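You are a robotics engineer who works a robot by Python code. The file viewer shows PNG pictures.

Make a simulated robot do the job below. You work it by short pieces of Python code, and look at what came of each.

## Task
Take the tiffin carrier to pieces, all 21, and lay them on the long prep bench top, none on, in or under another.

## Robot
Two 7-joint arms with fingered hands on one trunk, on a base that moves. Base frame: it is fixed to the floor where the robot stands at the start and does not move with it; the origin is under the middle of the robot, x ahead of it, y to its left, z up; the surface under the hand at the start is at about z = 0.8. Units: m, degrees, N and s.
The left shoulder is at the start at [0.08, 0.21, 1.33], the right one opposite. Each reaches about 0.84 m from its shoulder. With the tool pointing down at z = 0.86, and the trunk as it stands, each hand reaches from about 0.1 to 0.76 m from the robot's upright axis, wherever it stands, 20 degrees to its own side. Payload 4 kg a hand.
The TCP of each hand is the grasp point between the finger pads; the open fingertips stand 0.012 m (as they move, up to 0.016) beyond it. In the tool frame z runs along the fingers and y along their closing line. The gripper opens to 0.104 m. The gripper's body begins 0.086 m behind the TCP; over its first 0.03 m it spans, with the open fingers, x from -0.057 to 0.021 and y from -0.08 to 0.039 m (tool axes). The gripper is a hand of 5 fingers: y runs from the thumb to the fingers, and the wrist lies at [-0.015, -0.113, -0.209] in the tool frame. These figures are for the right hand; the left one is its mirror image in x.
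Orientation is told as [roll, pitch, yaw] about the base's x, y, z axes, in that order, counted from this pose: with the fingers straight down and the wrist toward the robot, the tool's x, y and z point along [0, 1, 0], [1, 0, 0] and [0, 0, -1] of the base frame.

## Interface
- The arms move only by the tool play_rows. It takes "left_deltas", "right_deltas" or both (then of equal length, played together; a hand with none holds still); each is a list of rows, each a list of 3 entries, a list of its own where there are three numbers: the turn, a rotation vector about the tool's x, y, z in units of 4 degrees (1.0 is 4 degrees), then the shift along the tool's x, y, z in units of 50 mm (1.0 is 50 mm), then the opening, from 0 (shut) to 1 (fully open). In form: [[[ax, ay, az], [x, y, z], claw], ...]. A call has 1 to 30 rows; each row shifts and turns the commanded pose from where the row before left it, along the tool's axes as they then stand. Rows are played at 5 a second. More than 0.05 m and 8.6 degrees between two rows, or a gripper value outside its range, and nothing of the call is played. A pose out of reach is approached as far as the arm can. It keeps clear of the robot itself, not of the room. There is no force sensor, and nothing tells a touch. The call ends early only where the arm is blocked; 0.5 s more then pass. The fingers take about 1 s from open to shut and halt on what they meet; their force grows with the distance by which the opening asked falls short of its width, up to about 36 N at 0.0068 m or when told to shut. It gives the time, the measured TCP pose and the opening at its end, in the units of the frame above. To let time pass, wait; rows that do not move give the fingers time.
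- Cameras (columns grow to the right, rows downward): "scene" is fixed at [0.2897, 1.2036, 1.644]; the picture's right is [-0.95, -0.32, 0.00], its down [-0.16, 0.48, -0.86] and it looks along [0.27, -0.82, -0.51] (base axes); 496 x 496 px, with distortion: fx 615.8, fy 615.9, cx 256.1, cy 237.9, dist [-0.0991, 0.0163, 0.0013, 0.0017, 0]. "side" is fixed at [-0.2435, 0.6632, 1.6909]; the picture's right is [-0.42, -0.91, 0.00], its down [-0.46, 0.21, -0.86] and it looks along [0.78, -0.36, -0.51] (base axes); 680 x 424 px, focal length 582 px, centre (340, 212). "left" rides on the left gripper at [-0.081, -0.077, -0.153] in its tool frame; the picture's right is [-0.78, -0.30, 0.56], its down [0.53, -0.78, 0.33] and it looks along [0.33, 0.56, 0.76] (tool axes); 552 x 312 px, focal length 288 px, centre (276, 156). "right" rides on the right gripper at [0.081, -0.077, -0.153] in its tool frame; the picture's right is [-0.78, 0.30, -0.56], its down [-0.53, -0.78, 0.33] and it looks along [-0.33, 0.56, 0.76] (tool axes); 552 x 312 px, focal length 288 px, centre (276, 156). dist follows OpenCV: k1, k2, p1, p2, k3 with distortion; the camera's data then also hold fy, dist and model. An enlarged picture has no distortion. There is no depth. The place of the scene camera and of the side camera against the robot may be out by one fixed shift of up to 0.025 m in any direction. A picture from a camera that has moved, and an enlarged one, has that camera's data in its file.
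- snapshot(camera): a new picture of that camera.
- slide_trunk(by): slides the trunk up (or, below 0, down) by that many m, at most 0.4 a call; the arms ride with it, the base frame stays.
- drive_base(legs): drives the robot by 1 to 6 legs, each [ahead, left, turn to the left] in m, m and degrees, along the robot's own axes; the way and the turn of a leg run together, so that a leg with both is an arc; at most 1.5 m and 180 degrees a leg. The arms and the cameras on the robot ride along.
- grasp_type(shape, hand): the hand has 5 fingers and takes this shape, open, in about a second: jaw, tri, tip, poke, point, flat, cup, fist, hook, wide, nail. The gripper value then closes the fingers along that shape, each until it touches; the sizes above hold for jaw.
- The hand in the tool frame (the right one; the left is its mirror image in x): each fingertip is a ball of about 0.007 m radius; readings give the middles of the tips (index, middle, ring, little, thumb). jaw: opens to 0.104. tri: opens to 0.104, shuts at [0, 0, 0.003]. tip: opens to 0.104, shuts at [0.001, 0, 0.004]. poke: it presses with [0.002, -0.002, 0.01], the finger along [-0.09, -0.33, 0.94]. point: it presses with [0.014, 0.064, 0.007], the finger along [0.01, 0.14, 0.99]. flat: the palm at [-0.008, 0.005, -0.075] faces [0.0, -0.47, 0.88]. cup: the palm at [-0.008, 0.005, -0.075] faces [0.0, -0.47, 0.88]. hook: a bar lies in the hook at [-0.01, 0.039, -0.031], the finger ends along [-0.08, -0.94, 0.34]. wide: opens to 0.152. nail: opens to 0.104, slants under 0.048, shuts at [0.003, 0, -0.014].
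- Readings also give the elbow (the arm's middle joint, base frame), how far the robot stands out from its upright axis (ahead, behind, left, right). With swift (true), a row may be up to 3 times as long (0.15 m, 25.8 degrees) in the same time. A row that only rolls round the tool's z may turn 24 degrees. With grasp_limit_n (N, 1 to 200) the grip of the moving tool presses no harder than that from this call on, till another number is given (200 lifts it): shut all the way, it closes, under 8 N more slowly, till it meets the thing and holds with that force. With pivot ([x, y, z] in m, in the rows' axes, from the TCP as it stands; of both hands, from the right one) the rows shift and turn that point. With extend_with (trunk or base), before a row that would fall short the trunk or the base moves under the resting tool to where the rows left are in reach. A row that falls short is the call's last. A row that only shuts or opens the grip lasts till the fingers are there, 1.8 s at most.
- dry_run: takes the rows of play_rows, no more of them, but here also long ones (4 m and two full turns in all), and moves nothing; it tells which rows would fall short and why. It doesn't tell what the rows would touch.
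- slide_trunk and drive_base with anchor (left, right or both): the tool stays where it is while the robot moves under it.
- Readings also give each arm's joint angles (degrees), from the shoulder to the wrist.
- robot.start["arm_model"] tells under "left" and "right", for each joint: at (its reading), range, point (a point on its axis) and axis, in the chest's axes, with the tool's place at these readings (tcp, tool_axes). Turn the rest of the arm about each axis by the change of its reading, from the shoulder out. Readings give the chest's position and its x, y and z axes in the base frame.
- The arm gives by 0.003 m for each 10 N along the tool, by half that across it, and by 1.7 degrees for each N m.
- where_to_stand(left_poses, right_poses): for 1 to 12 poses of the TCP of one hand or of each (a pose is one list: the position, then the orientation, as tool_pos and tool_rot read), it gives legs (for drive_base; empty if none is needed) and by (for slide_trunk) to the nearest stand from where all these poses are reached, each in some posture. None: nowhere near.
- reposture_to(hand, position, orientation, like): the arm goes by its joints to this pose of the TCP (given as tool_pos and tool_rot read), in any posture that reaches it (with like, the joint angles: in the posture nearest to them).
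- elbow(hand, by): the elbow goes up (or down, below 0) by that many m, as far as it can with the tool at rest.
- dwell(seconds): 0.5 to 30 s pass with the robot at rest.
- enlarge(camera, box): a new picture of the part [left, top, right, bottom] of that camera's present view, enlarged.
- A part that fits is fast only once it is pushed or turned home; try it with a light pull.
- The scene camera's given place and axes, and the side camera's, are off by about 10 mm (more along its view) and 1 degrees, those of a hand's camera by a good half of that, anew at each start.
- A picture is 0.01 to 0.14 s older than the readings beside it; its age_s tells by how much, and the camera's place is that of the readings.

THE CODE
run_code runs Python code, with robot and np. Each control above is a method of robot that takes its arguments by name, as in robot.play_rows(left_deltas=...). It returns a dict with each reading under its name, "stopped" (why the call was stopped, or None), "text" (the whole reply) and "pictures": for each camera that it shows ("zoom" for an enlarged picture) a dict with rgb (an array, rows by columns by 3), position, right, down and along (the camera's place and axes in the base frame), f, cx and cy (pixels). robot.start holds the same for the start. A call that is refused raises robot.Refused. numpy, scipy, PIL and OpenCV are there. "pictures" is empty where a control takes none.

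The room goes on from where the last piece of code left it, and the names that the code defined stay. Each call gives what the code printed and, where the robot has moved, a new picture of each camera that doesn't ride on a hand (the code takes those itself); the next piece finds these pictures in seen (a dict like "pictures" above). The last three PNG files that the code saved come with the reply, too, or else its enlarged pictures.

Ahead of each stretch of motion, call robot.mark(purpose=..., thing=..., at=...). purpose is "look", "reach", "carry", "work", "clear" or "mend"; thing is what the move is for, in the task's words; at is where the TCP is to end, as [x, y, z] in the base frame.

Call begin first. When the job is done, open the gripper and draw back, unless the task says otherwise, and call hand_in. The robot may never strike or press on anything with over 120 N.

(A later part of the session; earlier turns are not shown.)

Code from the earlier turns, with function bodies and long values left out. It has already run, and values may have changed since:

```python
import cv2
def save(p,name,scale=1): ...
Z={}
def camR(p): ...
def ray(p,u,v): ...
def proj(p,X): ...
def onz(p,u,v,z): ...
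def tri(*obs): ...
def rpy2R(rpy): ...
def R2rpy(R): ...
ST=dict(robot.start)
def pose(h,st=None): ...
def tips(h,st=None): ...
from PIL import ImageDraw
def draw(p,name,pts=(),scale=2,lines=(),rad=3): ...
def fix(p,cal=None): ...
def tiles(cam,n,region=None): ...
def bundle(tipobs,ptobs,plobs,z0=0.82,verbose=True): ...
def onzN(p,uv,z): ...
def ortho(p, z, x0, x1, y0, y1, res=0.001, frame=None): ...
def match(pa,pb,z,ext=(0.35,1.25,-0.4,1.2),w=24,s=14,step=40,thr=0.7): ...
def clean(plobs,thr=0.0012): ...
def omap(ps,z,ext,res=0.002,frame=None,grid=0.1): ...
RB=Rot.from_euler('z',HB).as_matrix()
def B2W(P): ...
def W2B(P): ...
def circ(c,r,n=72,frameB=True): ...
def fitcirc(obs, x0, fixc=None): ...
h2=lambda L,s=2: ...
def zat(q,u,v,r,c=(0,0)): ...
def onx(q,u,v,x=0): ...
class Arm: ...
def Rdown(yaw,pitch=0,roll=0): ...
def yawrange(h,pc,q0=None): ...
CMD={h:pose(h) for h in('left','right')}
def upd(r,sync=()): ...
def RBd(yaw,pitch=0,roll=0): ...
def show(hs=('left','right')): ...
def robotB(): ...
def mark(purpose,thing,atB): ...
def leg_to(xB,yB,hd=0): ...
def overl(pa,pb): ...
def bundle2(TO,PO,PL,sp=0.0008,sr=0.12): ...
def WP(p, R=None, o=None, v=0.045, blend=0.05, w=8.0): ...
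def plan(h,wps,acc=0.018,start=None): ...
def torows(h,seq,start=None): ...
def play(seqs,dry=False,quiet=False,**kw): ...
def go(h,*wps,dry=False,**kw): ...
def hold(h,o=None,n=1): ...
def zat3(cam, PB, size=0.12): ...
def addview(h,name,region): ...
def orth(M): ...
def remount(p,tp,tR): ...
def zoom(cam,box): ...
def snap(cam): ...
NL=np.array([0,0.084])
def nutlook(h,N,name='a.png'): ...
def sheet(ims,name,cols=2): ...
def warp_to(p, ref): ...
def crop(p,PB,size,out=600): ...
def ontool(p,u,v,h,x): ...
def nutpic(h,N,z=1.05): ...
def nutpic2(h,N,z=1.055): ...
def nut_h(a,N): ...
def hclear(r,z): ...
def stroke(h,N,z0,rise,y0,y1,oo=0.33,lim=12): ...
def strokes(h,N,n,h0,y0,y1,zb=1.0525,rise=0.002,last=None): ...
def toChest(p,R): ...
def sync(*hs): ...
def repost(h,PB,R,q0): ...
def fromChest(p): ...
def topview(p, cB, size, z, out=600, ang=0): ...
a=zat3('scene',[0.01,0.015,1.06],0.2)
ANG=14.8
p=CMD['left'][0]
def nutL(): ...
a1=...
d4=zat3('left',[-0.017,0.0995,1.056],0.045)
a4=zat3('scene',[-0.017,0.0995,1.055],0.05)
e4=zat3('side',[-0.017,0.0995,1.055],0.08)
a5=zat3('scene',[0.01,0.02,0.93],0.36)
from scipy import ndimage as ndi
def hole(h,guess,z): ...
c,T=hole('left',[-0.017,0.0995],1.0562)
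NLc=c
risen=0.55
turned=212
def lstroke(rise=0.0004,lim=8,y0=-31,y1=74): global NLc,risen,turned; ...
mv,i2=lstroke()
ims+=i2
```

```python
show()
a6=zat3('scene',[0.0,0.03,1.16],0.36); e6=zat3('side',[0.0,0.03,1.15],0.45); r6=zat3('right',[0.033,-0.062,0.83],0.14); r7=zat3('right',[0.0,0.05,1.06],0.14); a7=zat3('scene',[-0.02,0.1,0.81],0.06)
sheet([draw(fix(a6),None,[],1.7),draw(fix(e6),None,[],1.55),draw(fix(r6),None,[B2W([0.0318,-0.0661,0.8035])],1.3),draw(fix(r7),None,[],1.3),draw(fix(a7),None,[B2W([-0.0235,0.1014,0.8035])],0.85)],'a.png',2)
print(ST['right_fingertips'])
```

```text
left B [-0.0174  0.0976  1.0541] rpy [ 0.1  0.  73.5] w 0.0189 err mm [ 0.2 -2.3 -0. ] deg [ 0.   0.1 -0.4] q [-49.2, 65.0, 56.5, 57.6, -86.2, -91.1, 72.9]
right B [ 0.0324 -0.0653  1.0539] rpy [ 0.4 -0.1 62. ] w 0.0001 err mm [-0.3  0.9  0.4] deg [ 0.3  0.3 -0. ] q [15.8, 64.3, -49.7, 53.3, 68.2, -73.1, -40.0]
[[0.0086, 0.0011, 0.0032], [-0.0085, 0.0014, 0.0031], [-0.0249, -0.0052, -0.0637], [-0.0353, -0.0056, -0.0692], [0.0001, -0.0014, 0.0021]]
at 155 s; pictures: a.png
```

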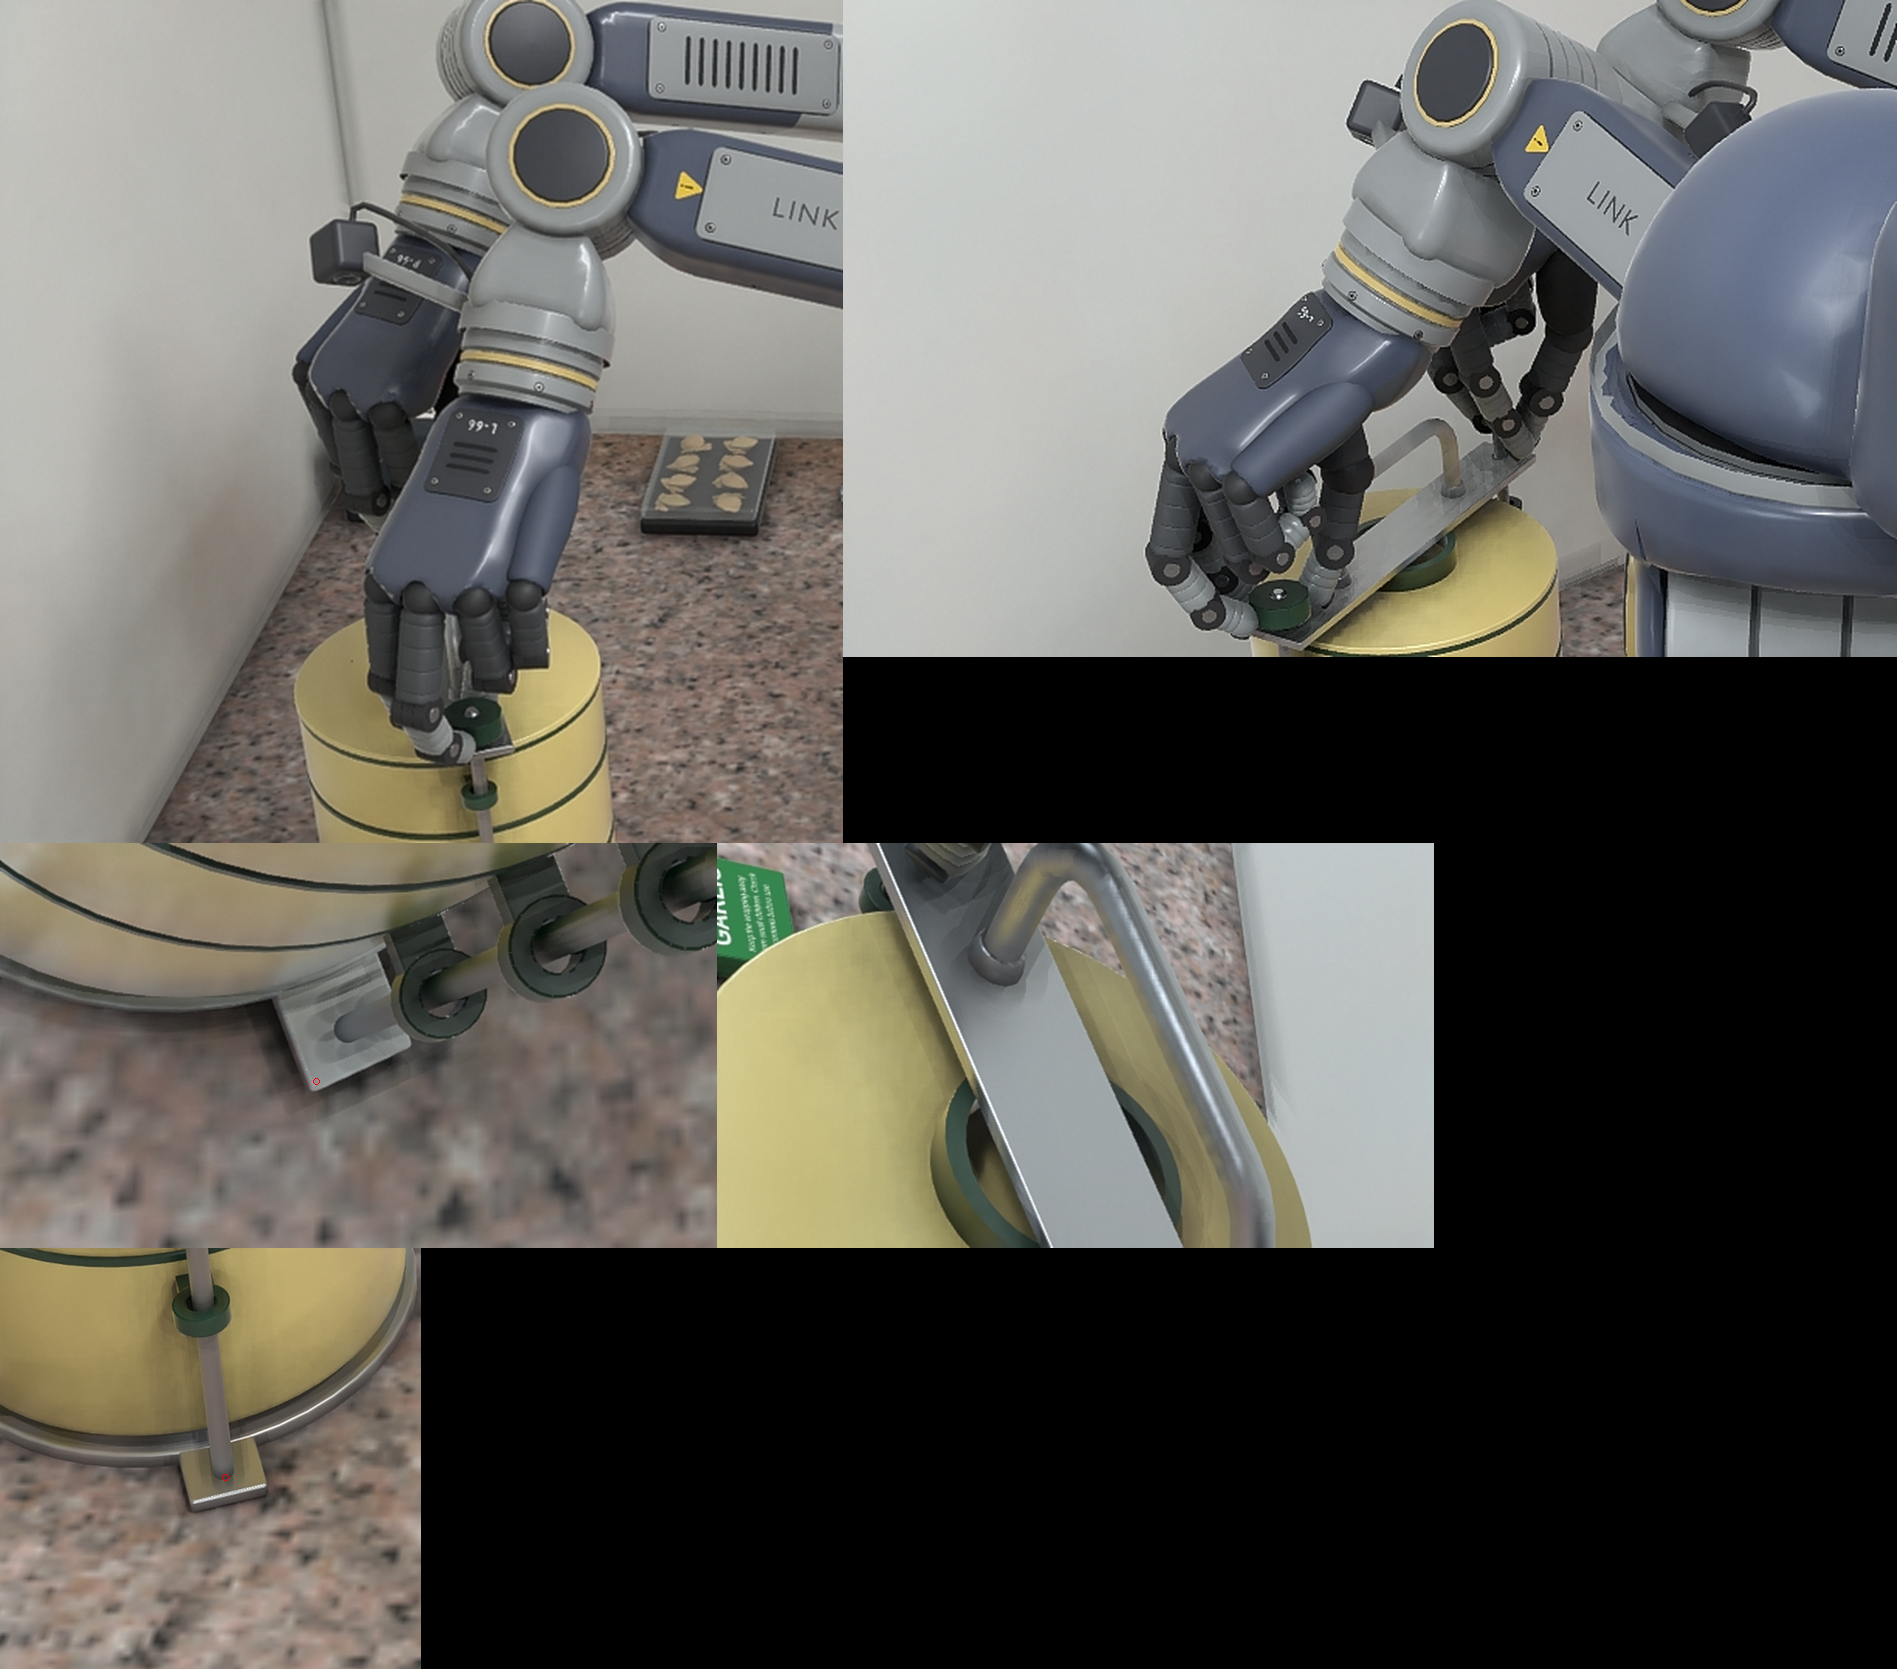

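```python
mark('clear','right rod of the tiffin carrier',[0.035,-0.17,1.14])
sync('right'); p=W2B(CMD['right'][0])
go('right',WP([p[0]-0.001,p[1]-0.002,1.085],None,0.0,v=0.01,blend=0.008),WP([0.035,-0.17,1.14],40,0.4))
e=zat3('side',[0.01,0.02,1.055],0.25)
c,T=hole('left',NLc,1.0566); print(c); NLc=c
q=fix(e); sheet([draw(q,None,[B2W([0.040,-0.054,1.058])],2),T],'a.png')
```

```text
7 rows, t 157.4
right B [ 0.0362 -0.1705  1.1419] rpy [-0.2 -0.2 39.9] w 0.0403 err mm [ 1.2 -0.5  1.9] deg [-0.  -0.3 -0.1] q [28.9, 68.9, -47.3, 66.8, 61.7, -80.8, -18.4]
[-0.0242  0.1013]
at 157 s; pictures: scene, side, a.png
```

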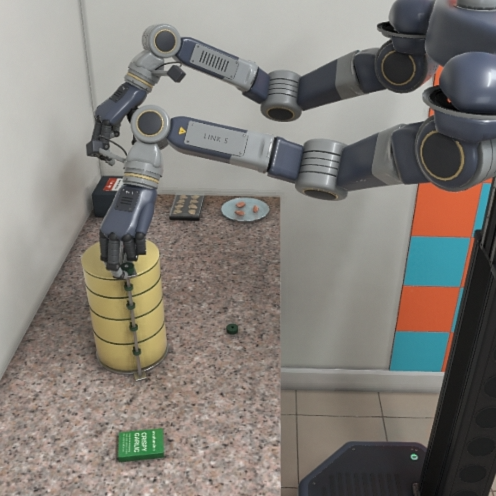

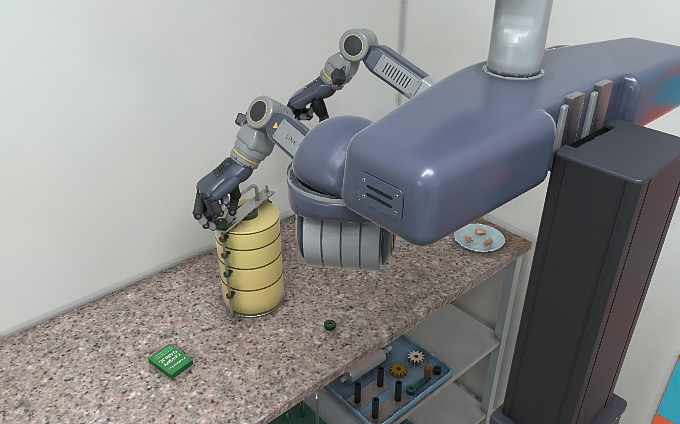

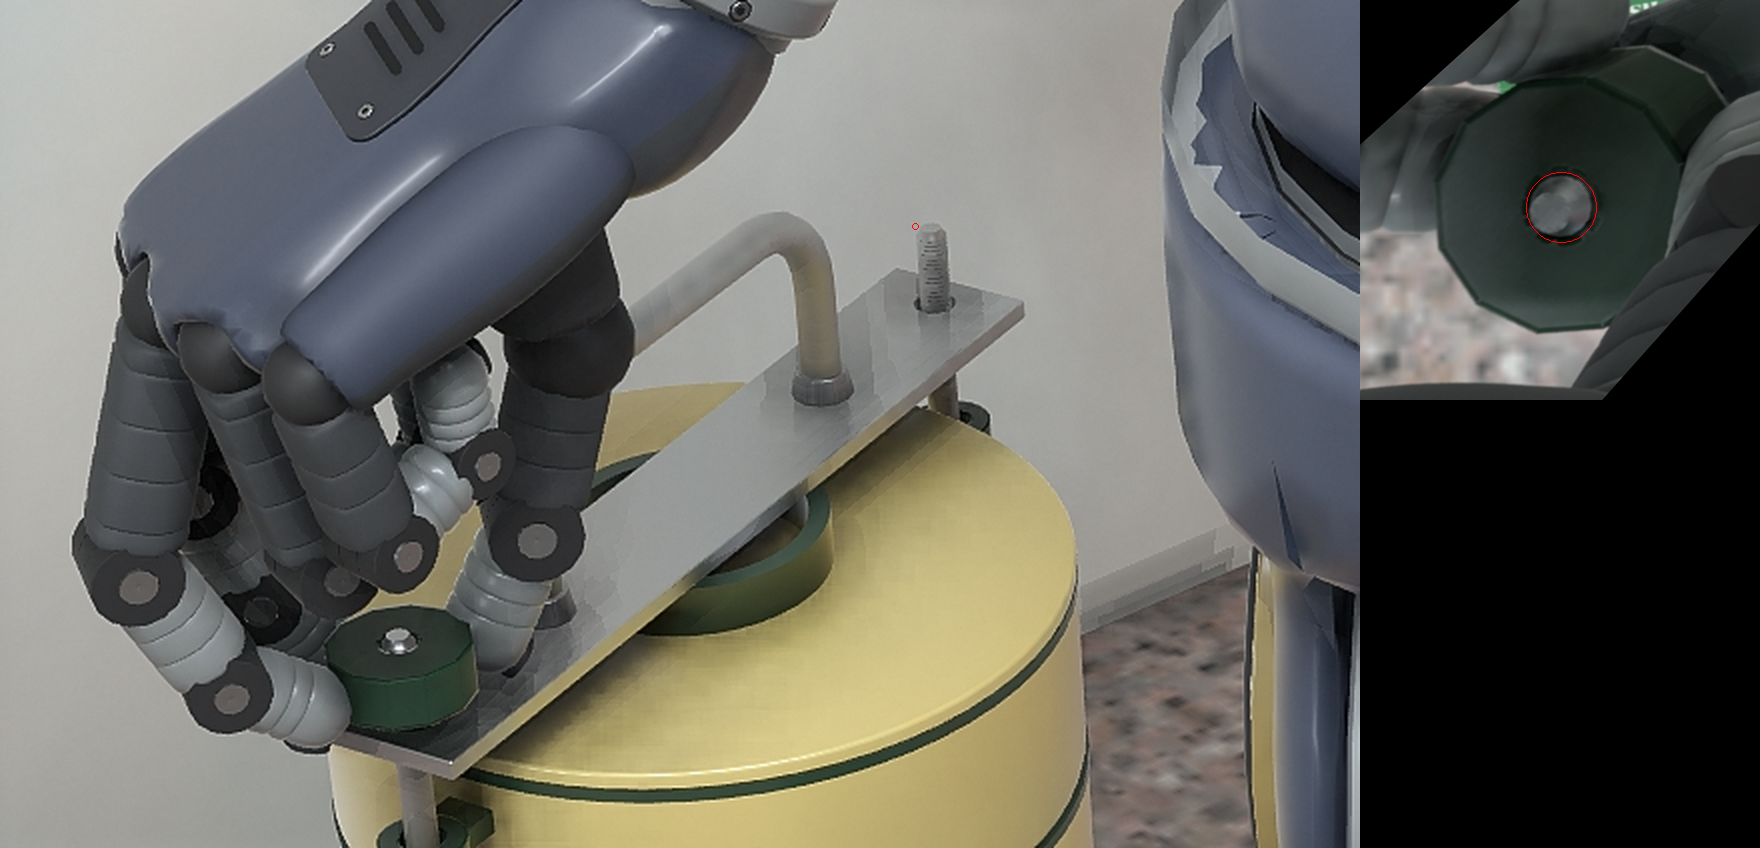

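```python
NRc=W2B(onz(q,931/2,229/2,1.058))[:2]; ANG=np.degrees(np.arctan2(-(NLc-NRc)[0],(NLc-NRc)[1])); print(NRc,ANG,np.linalg.norm(NLc-NRc))
def back(h,N,z0,y0,oo):
    seq=hold(h,oo); ycur=R2rpy(RB.T@CMD[h][1])[2]; p=B2W([*N,z0]); ya=ycur-8
    seq+=[(p,RBd(ya),oo)]
    for t in (np.arange(1,8)/7): seq+=[(p,RBd(ya+(y0-ya)*(t*0.7+0.3*(1-(1-t)**2))),oo)]
    return seq
def fwd(h,N,z0,rise,y0,y1):
    p=B2W([*N,z0]); seq=[(p,RBd(y0),0.0)]; n=int(np.ceil((y1-y0)/8.5))
    return seq+[(p+[0,0,rise*k/n],RBd(y0+(y1-y0)*k/n),0.0) for k in range(1,n+1)]
mark('work','left nut of the tiffin carrier',[*NLc,1.057])
sync('left')
play({'left':back('left',NLc,1.0545,-23,0.36)})
c,T1_=hole('left',NLc,1.0566); print('after back',c,np.round((c-NLc)*1000,1)); NLc=c
sync('left')
play({'left':[(B2W([*NLc,1.0545]),RBd(-23),0.36)]*(np.linalg.norm(W2B(pose('left')[0])[:2]-NLc)>0.0012)+fwd('left',NLc,1.0545,0.0003,-23,77)},grasp_limit_n=10); turned+=100
c,T2_=hole('left',NLc,1.0569); print('after turn',c,np.round((c-NLc)*1000,1),ST['left_fingertips']); NLc=c
sheet([T1_,T2_],'a.png')
```

```text
[ 0.0371 -0.0556] 21.335279827461154 0.16841271858523954
9 rows, t 161.1
left B [-0.0254  0.1022  1.0537] rpy [ -0.3   0.2 -23. ] w 0.038 err mm [-1.2  0.9 -0.8] deg [-0.2  0.3 -0. ] q [-44.5, 53.1, 60.8, 87.5, -21.7, -85.4, -43.8]
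after back [-0.0231  0.1026] [1.1 1.3]
Traceback (most recent call last):
  File "code51", line 16, in <module>
    play({'left':[(B2W([*NLc,1.0545]),RBd(-23),0.36)]*(np.linalg.norm(W2B(pose('left')[0])[:2]-NLc)>0.0012)+fwd('left',NLc,1.0545,0.0003,-23,77)},grasp_limit_n=10); turned+=100
                 ~~~~~~~~~~~~~~~~~~~~~~~~~~~~~~~~~~~~^^~~~~~~~~~~~~~~~~~~~~~~~~~~~~~~~~~~~~~~~~~~~~~~~~~~~~
TypeError: can't multiply sequence by non-int of type 'numpy.bool'
at 161 s; pictures: scene, side, 249_zoom.png
```

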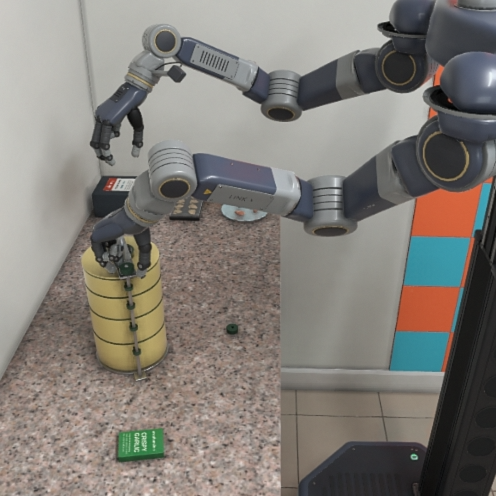

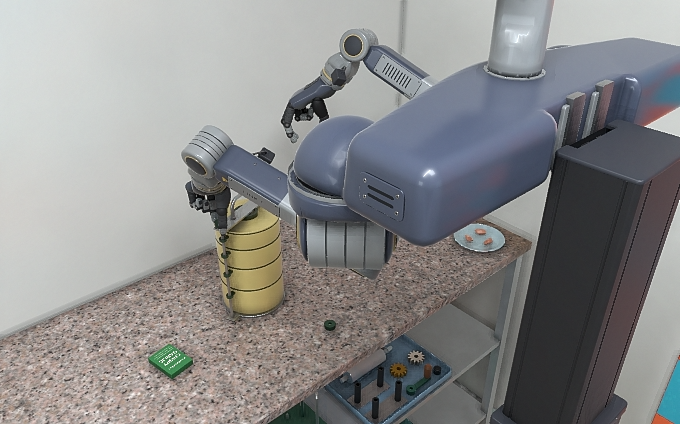

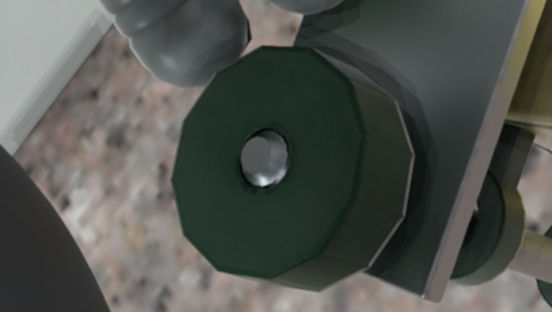

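```python
NLc=np.array([-0.0236,0.1020])
play({'left':[(B2W([*NLc,1.0545]),RBd(-23),0.36)]+fwd('left',NLc,1.0545,0.0003,-23,77)},grasp_limit_n=10); turned+=100
c,T2_=hole('left',NLc,1.0569); print('after turn',c,np.round((c-NLc)*1000,1),ST['left_fingertips'])
e=zat3('side',[*c,1.055],0.08)
sheet([T1_,T2_,draw(crop(e,[*c,1.054],0.045,400),None,[],1)],'a.png',3)
```

```text
14 rows, t 165.0
left B [-0.0234  0.1014  1.0528] rpy [-0.2 -0.3 77. ] w 0.0192 err mm [ 0.2 -0.6 -2. ] deg [ 0.2 -0.3 -0.1] q [-49.4, 65.5, 58.1, 57.4, -88.3, -91.9, 75.8]
after turn [-0.0239  0.1008] [-0.3 -1.2] [[-0.0093, 0.0147, 0.0031], [0.0084, 0.0148, 0.004], [0.0254, -0.0049, -0.0665], [0.0366, -0.0063, -0.0699], [-0.0001, -0.0179, 0.0028]]
at 165 s; pictures: scene, side, a.png
```

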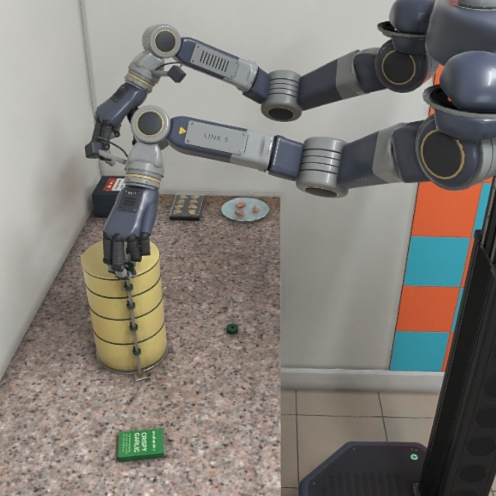

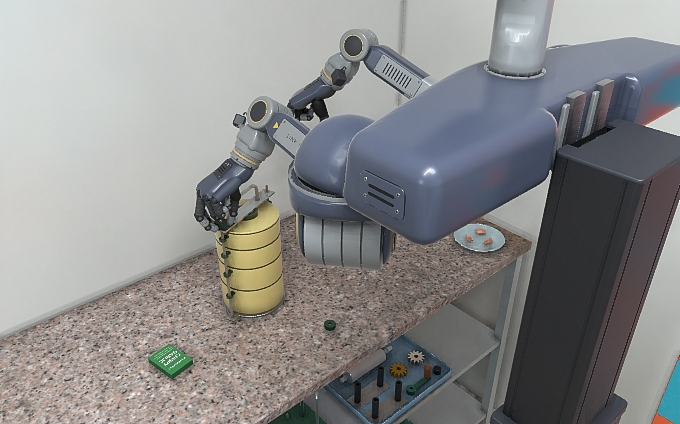

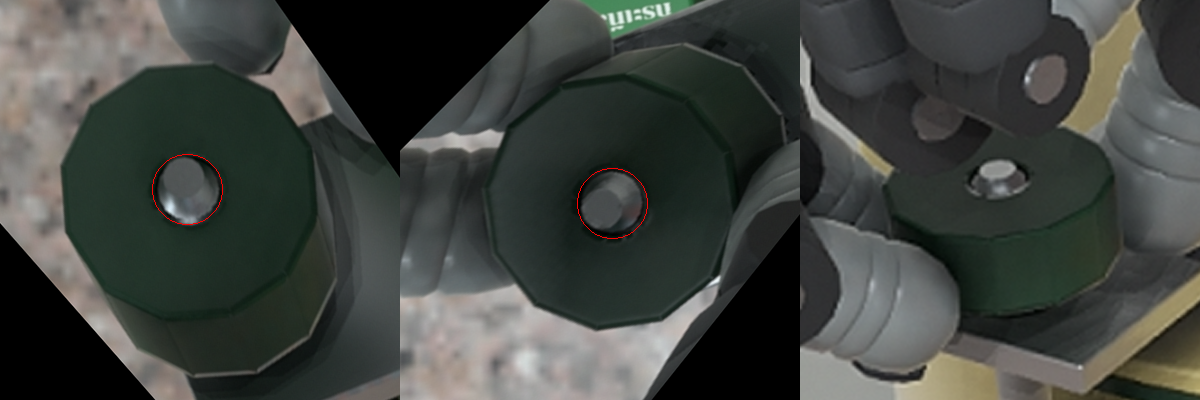

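```python
NLc=np.array([-0.0237,0.1015]); ims=[]
def lstroke(rise):
    global NLc,turned
    z0=1.0538+turned/360e3
    play({'left':back('left',NLc,z0,-23,0.36)+fwd('left',NLc,z0,rise,-23,79)},grasp_limit_n=10); turned+=102
    c,T=hole('left',NLc,1.0557+turned/360e3); e=zat3('side',[*c,1.056],0.08)
    dv=c-NLc; print('turned',turned,'nut',c,'moved mm',np.round(dv*1000,1))
    if np.linalg.norm(dv)<0.0025: NLc=NLc+0.4*dv
    return np.linalg.norm(dv),[T,draw(crop(e,[*c,1.056],0.045,400),None,[],1)]
for k in range(5):
    mv,i2=lstroke(0.0003); ims+=i2
    if mv>0.0025: break
sheet(ims,'a.png',4)
```

```text
22 rows, t 171.7
left B [-0.0239  0.1015  1.054 ] rpy [-0.1  0.3 79.4] w 0.0179 err mm [-0.2 -0.  -1.3] deg [-0.3 -0.   0.4] q [-48.5, 66.4, 58.2, 55.6, -88.7, -93.3, 78.2]
turned 519 nut [-0.0243  0.1012] moved mm [-0.6 -0.3]
22 rows, t 179.4
left B [-0.0241  0.1002  1.053 ] rpy [-0.2 -0.1 79.2] w 0.0173 err mm [-0.2 -1.1 -2.5] deg [ 0.1 -0.2  0.2] q [-49.4, 66.9, 59.9, 56.0, -90.4, -92.4, 78.3]
turned 621 nut [-0.0234  0.1005] moved mm [ 0.5 -0.9]
22 rows, t 186.0
left B [-0.0231  0.1003  1.0558] rpy [-0.4 -0.1 79.4] w 0.0159 err mm [ 0.6 -0.7 -0. ] deg [ 0.  -0.4  0.4] q [-49.5, 67.3, 60.3, 56.1, -90.9, -92.2, 78.3]
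turned 723 nut [-0.0258  0.1   ] moved mm [-2.1 -1. ]
22 rows, t 192.6
left B [-0.0228  0.1004  1.0555] rpy [-0.1  0.  79. ] w 0.0167 err mm [ 1.8 -0.2 -0.6] deg [-0.  -0.1 -0. ] q [-49.7, 67.8, 61.4, 56.0, -91.9, -91.7, 77.8]
turned 825 nut [-0.0266  0.1004] moved mm [-2.  -0.2]
22 rows, t 199.3
left B [-0.0238  0.1001  1.0548] rpy [-0.2 -0.3 79.4] w 0.0167 err mm [ 1.5 -0.5 -1.6] deg [ 0.3 -0.3  0.4] q [-50.2, 68.5, 62.8, 56.1, -93.6, -91.3, 78.1]
turned 927 nut [-0.0274  0.0992] moved mm [-2.  -1.3]
at 199 s; pictures: scene, side, a.png
```

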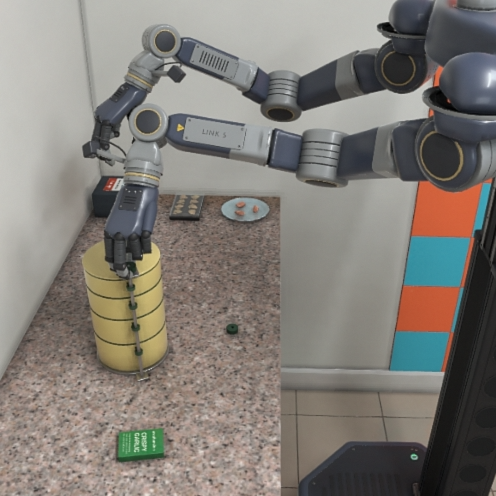

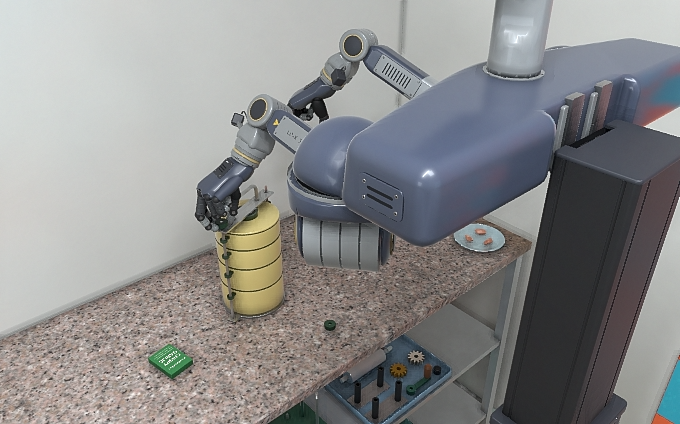

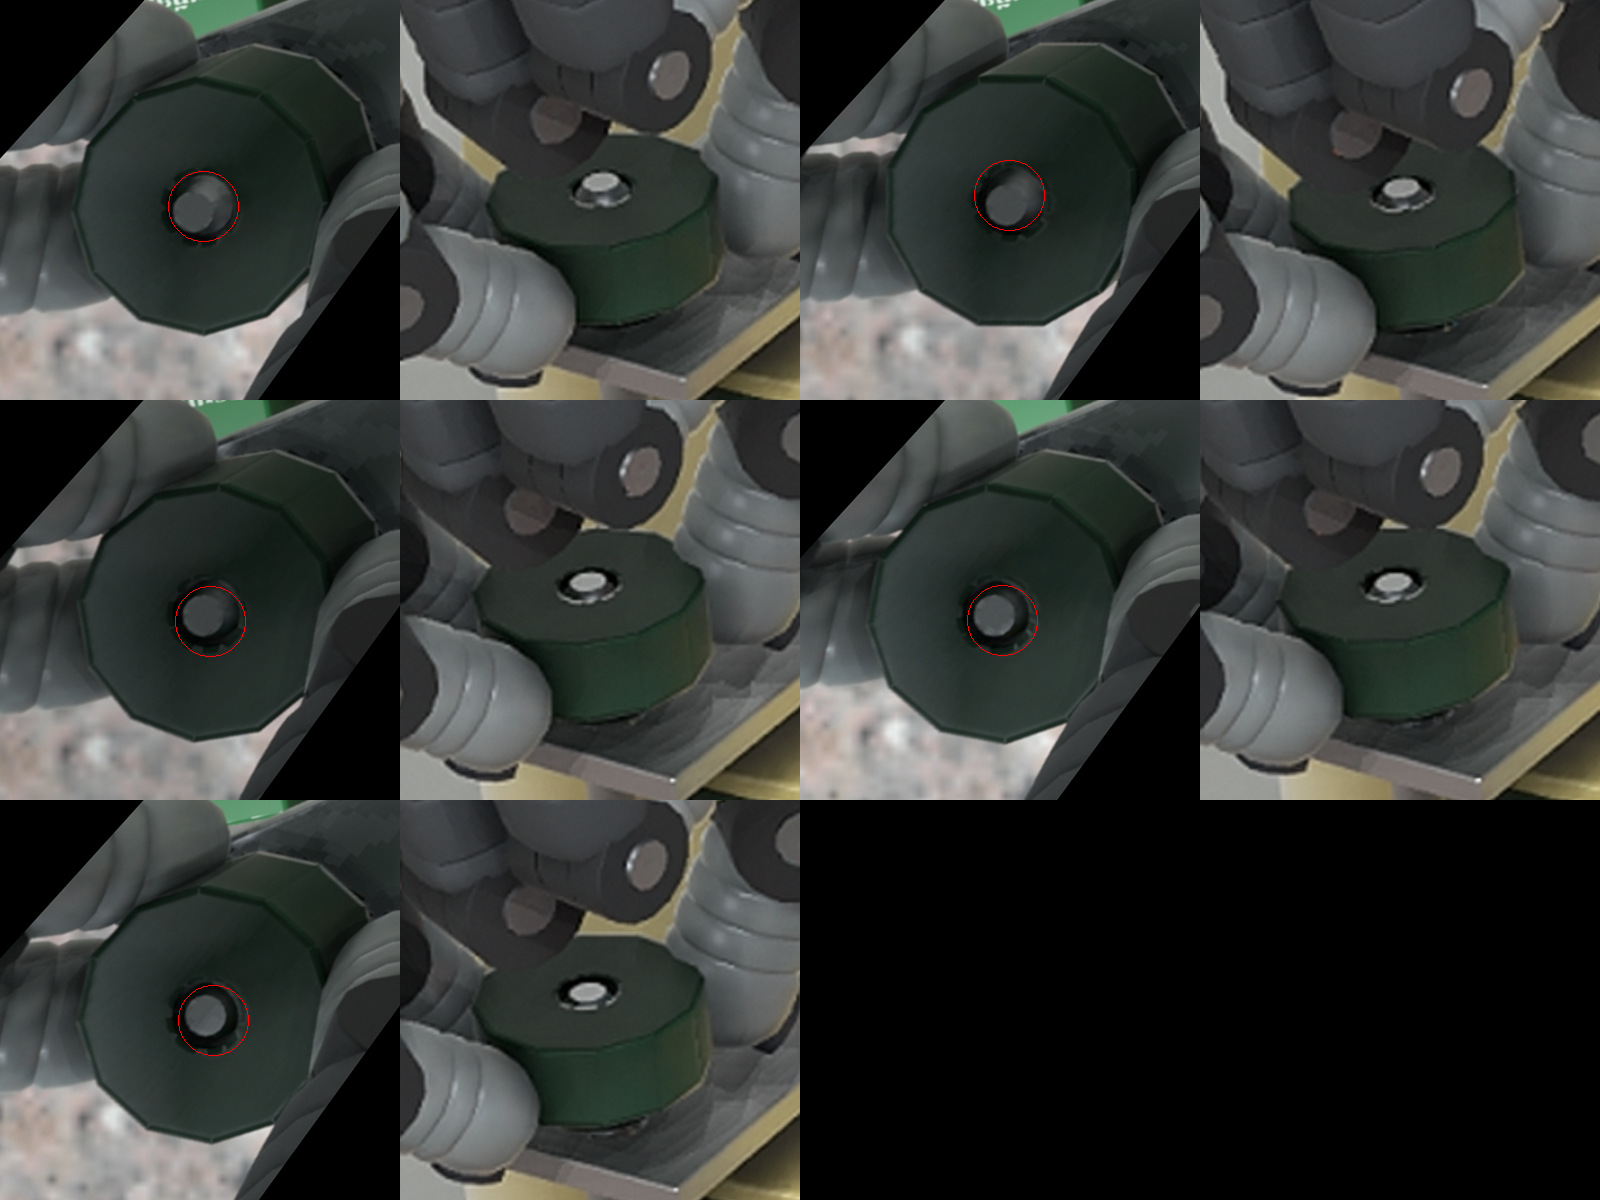

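```python
NLc=np.array([-0.0268,0.0999]); ims=[]
CMD['left']=(CMD['left'][0]+RB@np.array([0.001,0,-0.001]),CMD['left'][1])
for k in range(4):
    mv,i2=lstroke(0.0003); ims+=i2
    if mv>0.003: break
sheet(ims,'a.png',4)
```

```text
22 rows, t 205.9
left B [-0.0259  0.1002  1.0567] rpy [-0.8 -0.1 79. ] w 0.0161 err mm [0.9 0.3 0. ] deg [-0.1 -0.8  0. ] q [-51.7, 69.2, 65.6, 57.7, -95.5, -89.4, 77.7]
turned 1029 nut [-0.0299  0.1011] moved mm [-3.1  1.2]
at 206 s; pictures: scene, side, a.png
```

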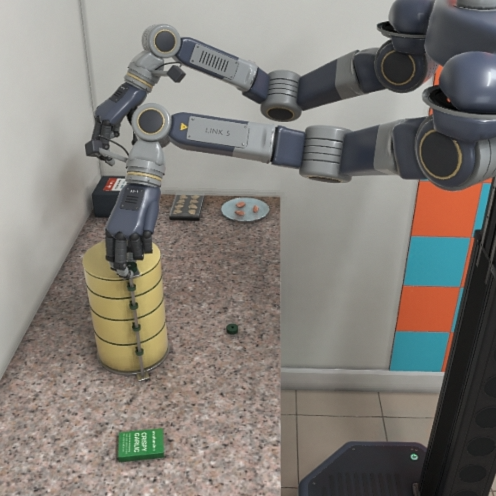

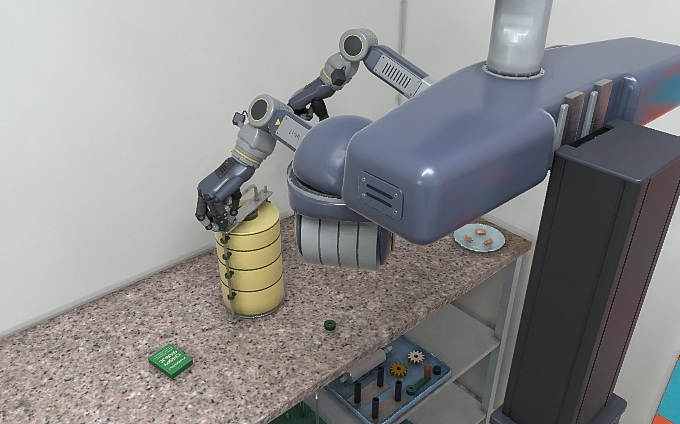

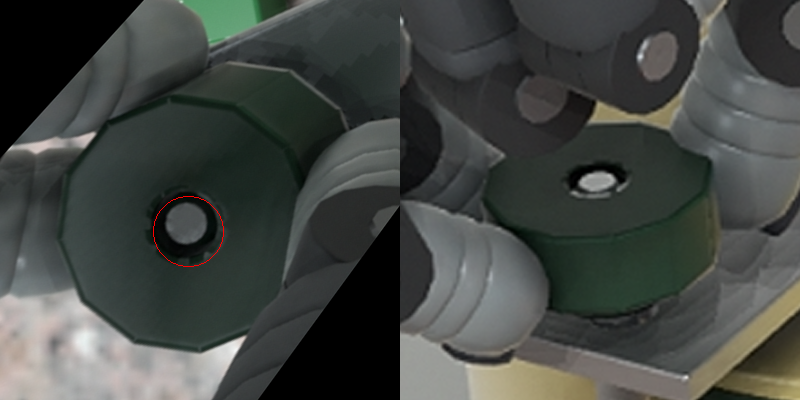

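```python
NLc=np.array([-0.0285,0.1010]); ims=[]
def lstroke(rise):
    global NLc,turned
    z0=1.0538+turned/360e3
    play({'left':back('left',NLc,z0,-17,0.36)+fwd('left',NLc,z0,rise,-17,82)},grasp_limit_n=9); turned+=99
    c,T=hole('left',NLc,1.0557+turned/360e3); e=zat3('side',[*c,1.056],0.08)
    dv=c-NLc; print('turned',turned,'nut',c,'moved mm',np.round(dv*1000,1))
    if np.linalg.norm(dv)<0.0035: NLc=NLc+0.4*dv
    return np.linalg.norm(dv),[T,draw(crop(e,[*c,1.056],0.045,400),None,[],1)]
for k in range(4):
    mv,i2=lstroke(0.0003 if turned<1300 else 0.002); ims+=i2
    if mv>0.0035: break
sheet(ims,'a.png',4)
```

```text
22 rows, t 213.0
left B [-0.0296  0.0999  1.0553] rpy [-0.1 -0.2 82.5] w 0.0163 err mm [-1.1 -1.1 -1.7] deg [ 0.2 -0.1  0.4] q [-50.8, 70.3, 66.5, 55.2, -97.2, -91.4, 81.3]
turned 1128 nut [-0.0305  0.0992] moved mm [-2.  -1.8]
22 rows, t 219.6
left B [-0.0295  0.0999  1.055 ] rpy [-0.3 -0.1 81.9] w 0.0158 err mm [-0.2 -0.4 -2.2] deg [ 0.1 -0.3 -0.1] q [-51.3, 70.3, 67.0, 56.0, -97.6, -90.8, 80.8]
turned 1227 nut [-0.0315  0.0985] moved mm [-2.2 -1.8]
22 rows, t 226.4
left B [-0.0293  0.101   1.0564] rpy [-0.3 -0.3 82.4] w 0.0154 err mm [ 0.9  1.4 -1.1] deg [ 0.3 -0.3  0.3] q [-51.8, 71.3, 69.2, 56.2, -99.7, -89.8, 81.2]
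turned 1326 nut [-0.034   0.0998] moved mm [-3.8  0.2]
at 226 s; pictures: scene, side, a.png
```

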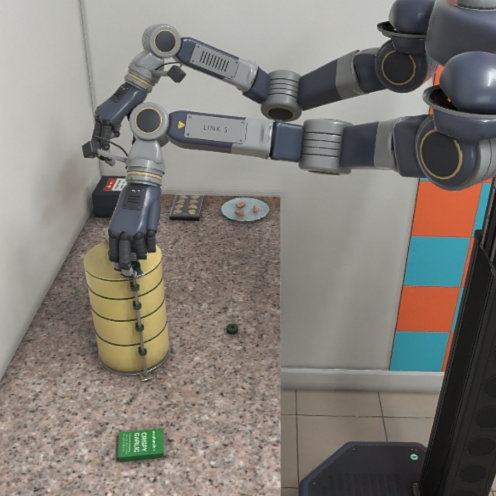

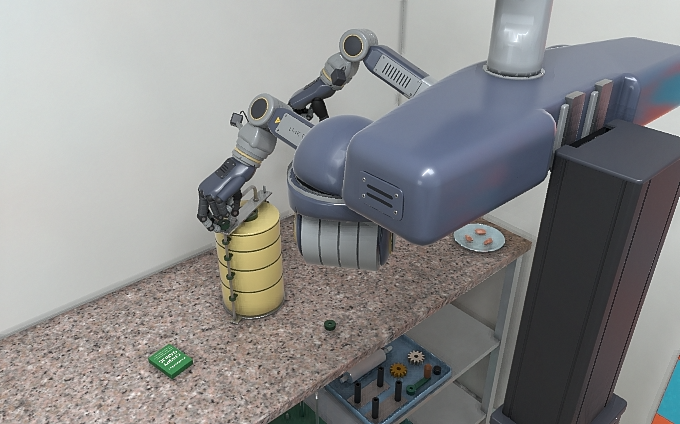

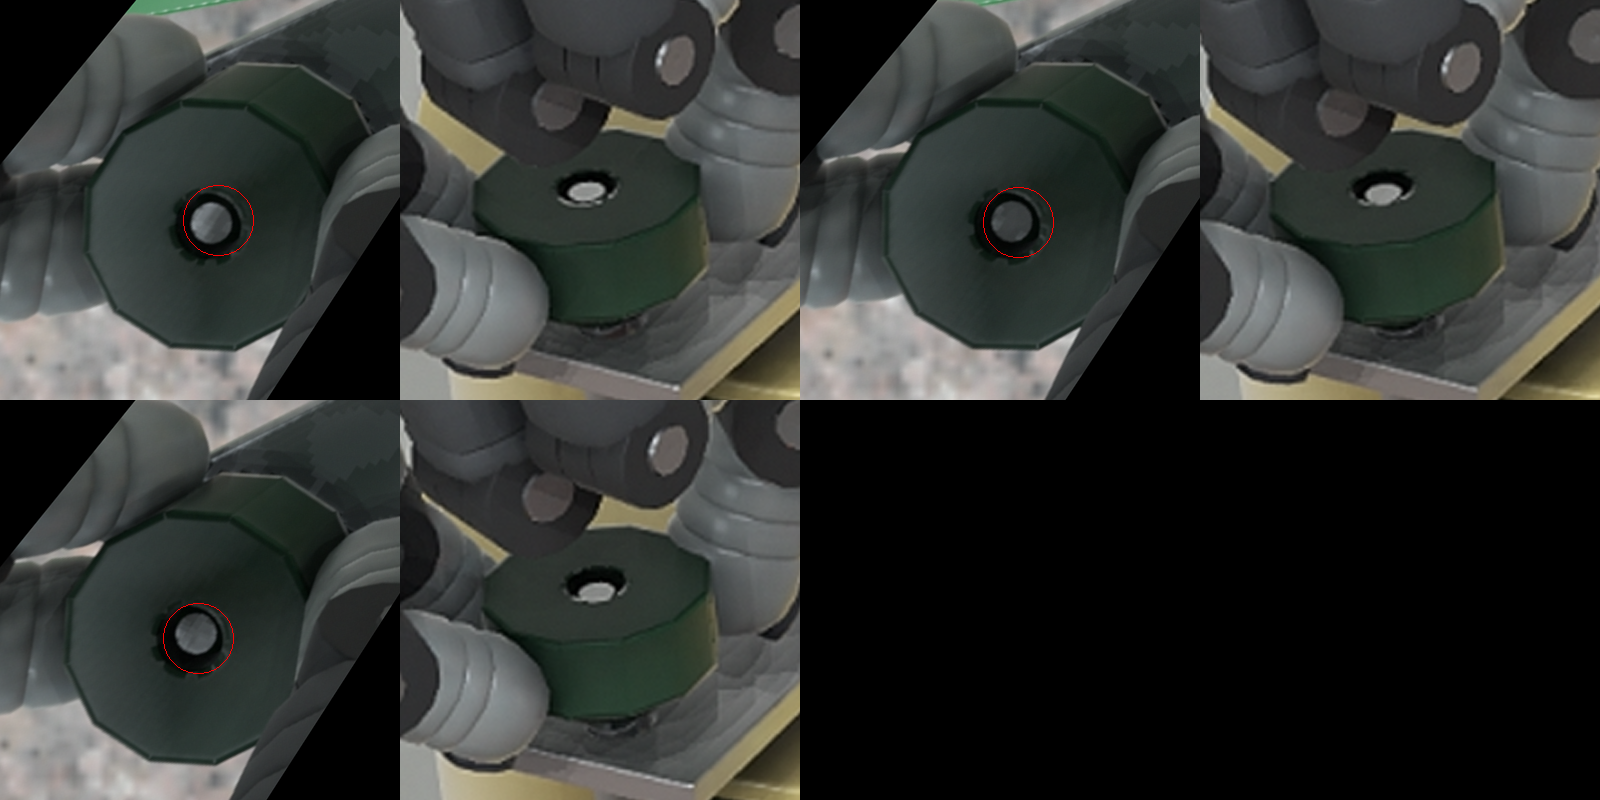

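```python
NLc=np.array([-0.0328,0.1003]); ims=[]
def sidetop(c):
    e=zat3('side',[*c,1.056],0.08); return e
for k in range(2):
    mv,i2=lstroke(0.0025); ims+=i2
    if k==0:
        # is the rod's tip still to be seen in the hole from the side?
        im=np.array(i2[1]).astype(int)[150:230,160:240]; nb=((im.min(2)>120)).sum(); print('bright px',nb)
        if nb<60 or mv>0.0035: break
sheet(ims,'a.png',4)
```

```text
22 rows, t 233.3
left B [-0.034   0.1016  1.0568] rpy [-0.1 -0.3 82.2] w 0.0181 err mm [-1.2  1.3 -3.2] deg [ 0.3 -0.1  0.2] q [-52.6, 71.7, 70.6, 57.0, -101.0, -89.3, 80.7]
turned 1425 nut [-0.0367  0.099 ] moved mm [-3.9 -1.3]
bright px 262
at 233 s; pictures: scene, side, a.png
```

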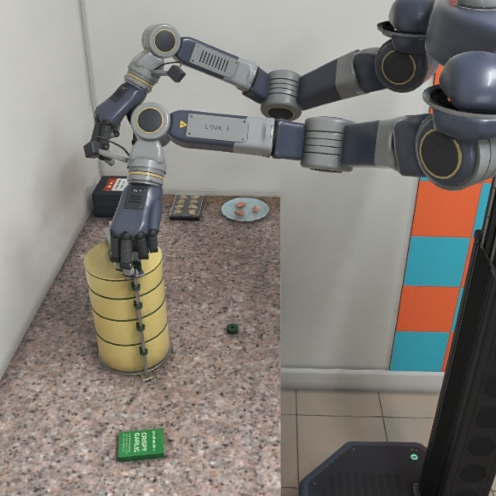

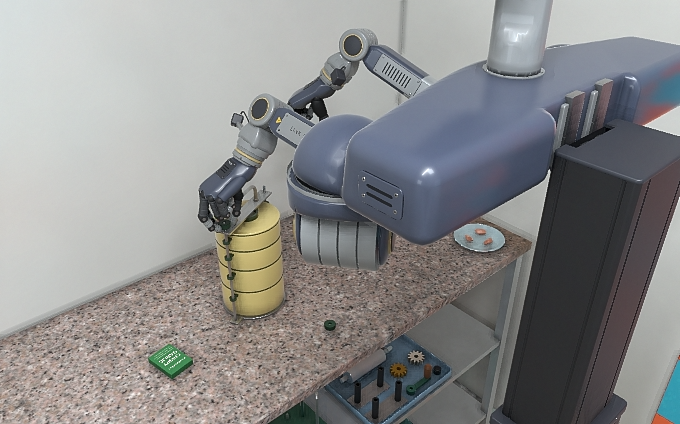

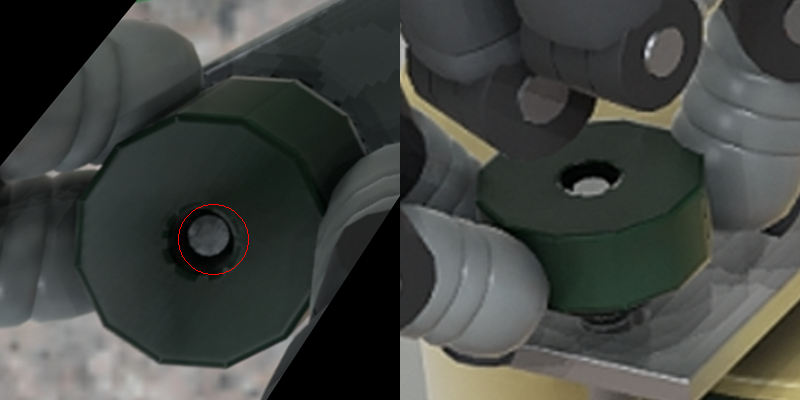

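```python
NLc=np.array([-0.0358,0.1000])
z0=1.0572
play({'left':back('left',NLc,z0,-15,0.36)+fwd('left',NLc,z0,0.003,-15,85)},grasp_limit_n=9); turned+=100
c,T=hole('left',NLc,1.061); e=zat3('side',[*c,1.056],0.08); print(c)
sheet([T,draw(crop(e,[*c,1.056],0.045,400),None,[],1)],'a.png')
```

```text
22 rows, t 240.4
left B [-0.0361  0.1003  1.0566] rpy [-0.1 -0.3 85.2] w 0.0165 err mm [-0.3  0.3 -3.6] deg [ 0.3 -0.1  0.2] q [-52.0, 72.3, 70.7, 55.6, -101.6, -91.2, 83.8]
[-0.0385  0.0985]
at 240 s; pictures: scene, side, a.png
```

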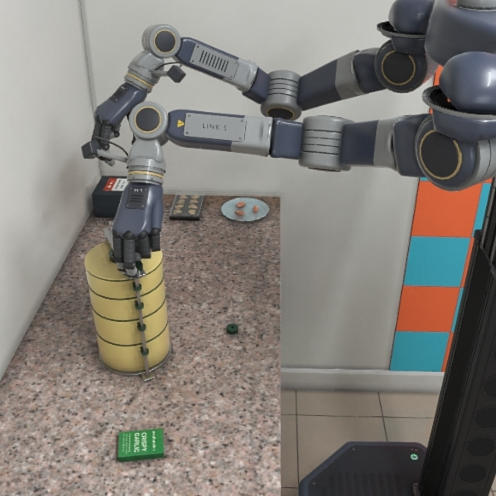

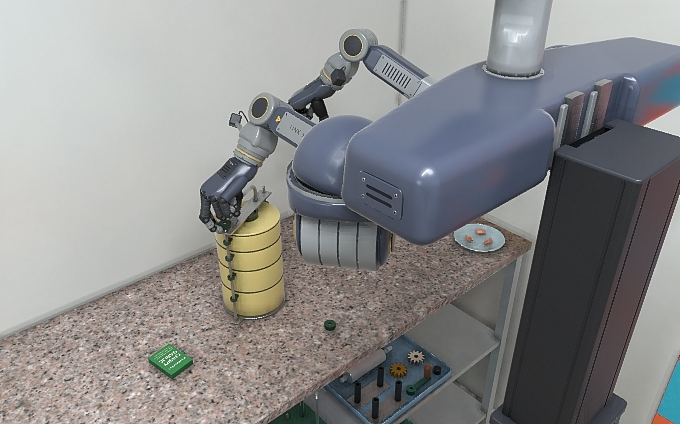

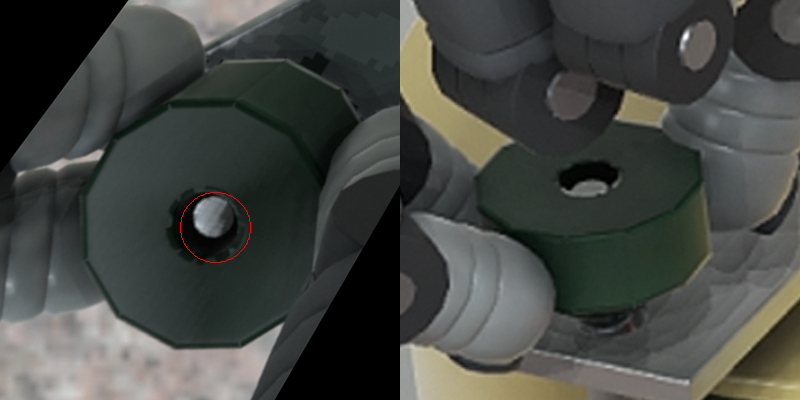

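```python
NLc=np.array([-0.0375,0.0995])
z0=1.0578
play({'left':back('left',NLc,z0,-15,0.36)+fwd('left',NLc,z0,0.003,-15,86)},grasp_limit_n=9); turned+=101
c,T=hole('left',NLc,1.061); e=zat3('side',[*c,1.056],0.08); print(c)
sheet([T,draw(crop(e,[*c,1.056],0.045,400),None,[],1)],'a.png')
```

```text
22 rows, t 247.1
left B [-0.0378  0.0989  1.06  ] rpy [-0.4 -0.1 86. ] w 0.0192 err mm [-0.3 -0.6 -0.8] deg [ 0.1 -0.4  0. ] q [-52.6, 73.3, 72.7, 55.9, -103.5, -90.7, 84.6]
[-0.0413  0.0986]
at 247 s; pictures: scene, side, a.png
```

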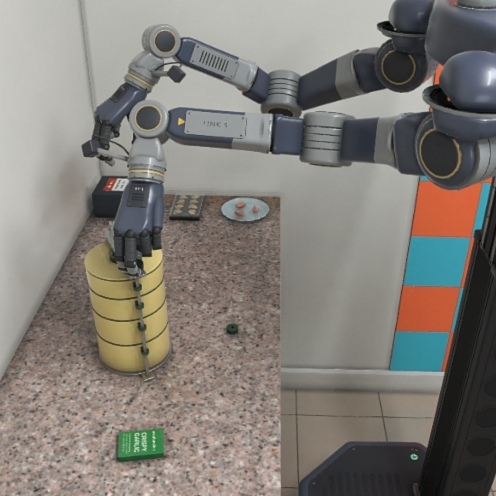

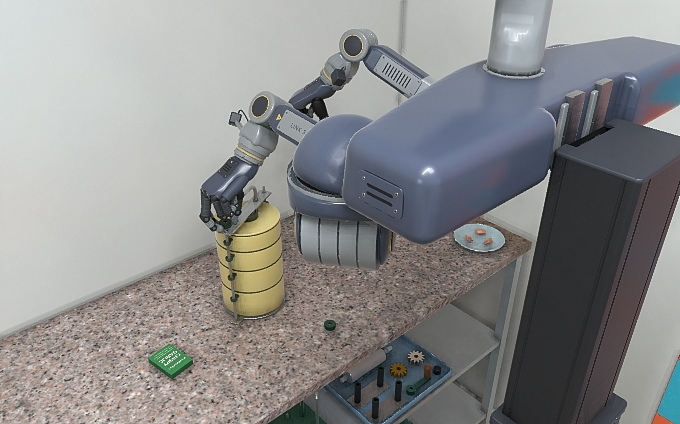

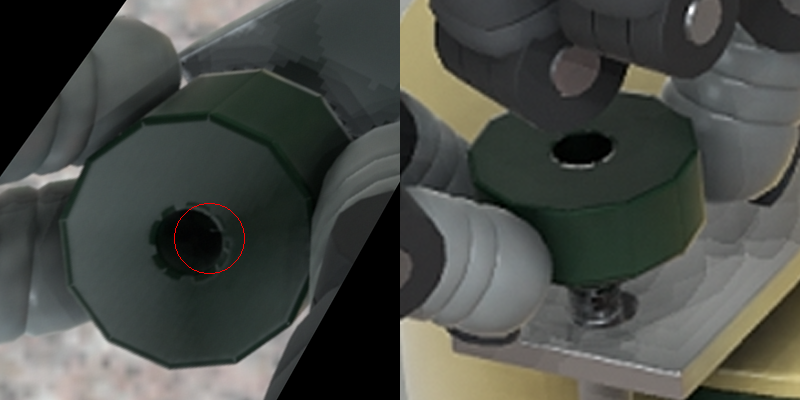

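```python
dst=np.array([-0.19,0.02])
mark('carry','left nut of the tiffin carrier',[*dst,0.8135])
p=W2B(CMD['left'][0])
wps=[WP([p[0],p[1],1.082],86,v=0.01,blend=0.004),WP([p[0]-0.01,p[1]+0.008,1.115],75,v=0.03,blend=0.02),WP([-0.17,0.07,1.06],20,blend=0.07),WP([*dst,0.86],0,blend=0.02),WP([*dst,0.825],0,v=0.02)]
rr=go('left',*wps,dry=True)
if 'every row' in rr['text']:
    go('left',*wps)
    a=zat3('scene',[*dst,0.82],0.1);d=zat3('left',[*dst,0.82],0.1)
    sheet([draw(fix(a),None,[],1.4,[circ([*dst,0.8],0.013)]),draw(fix(d),None,[],2)],'a.png')
```

```text
17 rows; every row is in reach
left fingertips at the last pose, as now bent (base frame): [[0.644, 0.327, 0.82], [0.641, 0.344, 0.819], [0.616, 0.356, 0.889], [0.611, 0.366, 0.894], [0.611, 0.327, 0.821]]
17 rows, t 251.1
left B [-0.1914  0.0198  0.8236] rpy [-0.3  0.   0.1] w 0.0176 err mm [-1.4 -0.2 -1.4] deg [-0.3 -0.   0. ] q [-100.9, 48.0, 118.5, 87.2, -36.6, -30.8, -12.8]
at 251 s; pictures: scene, side, a.png
```

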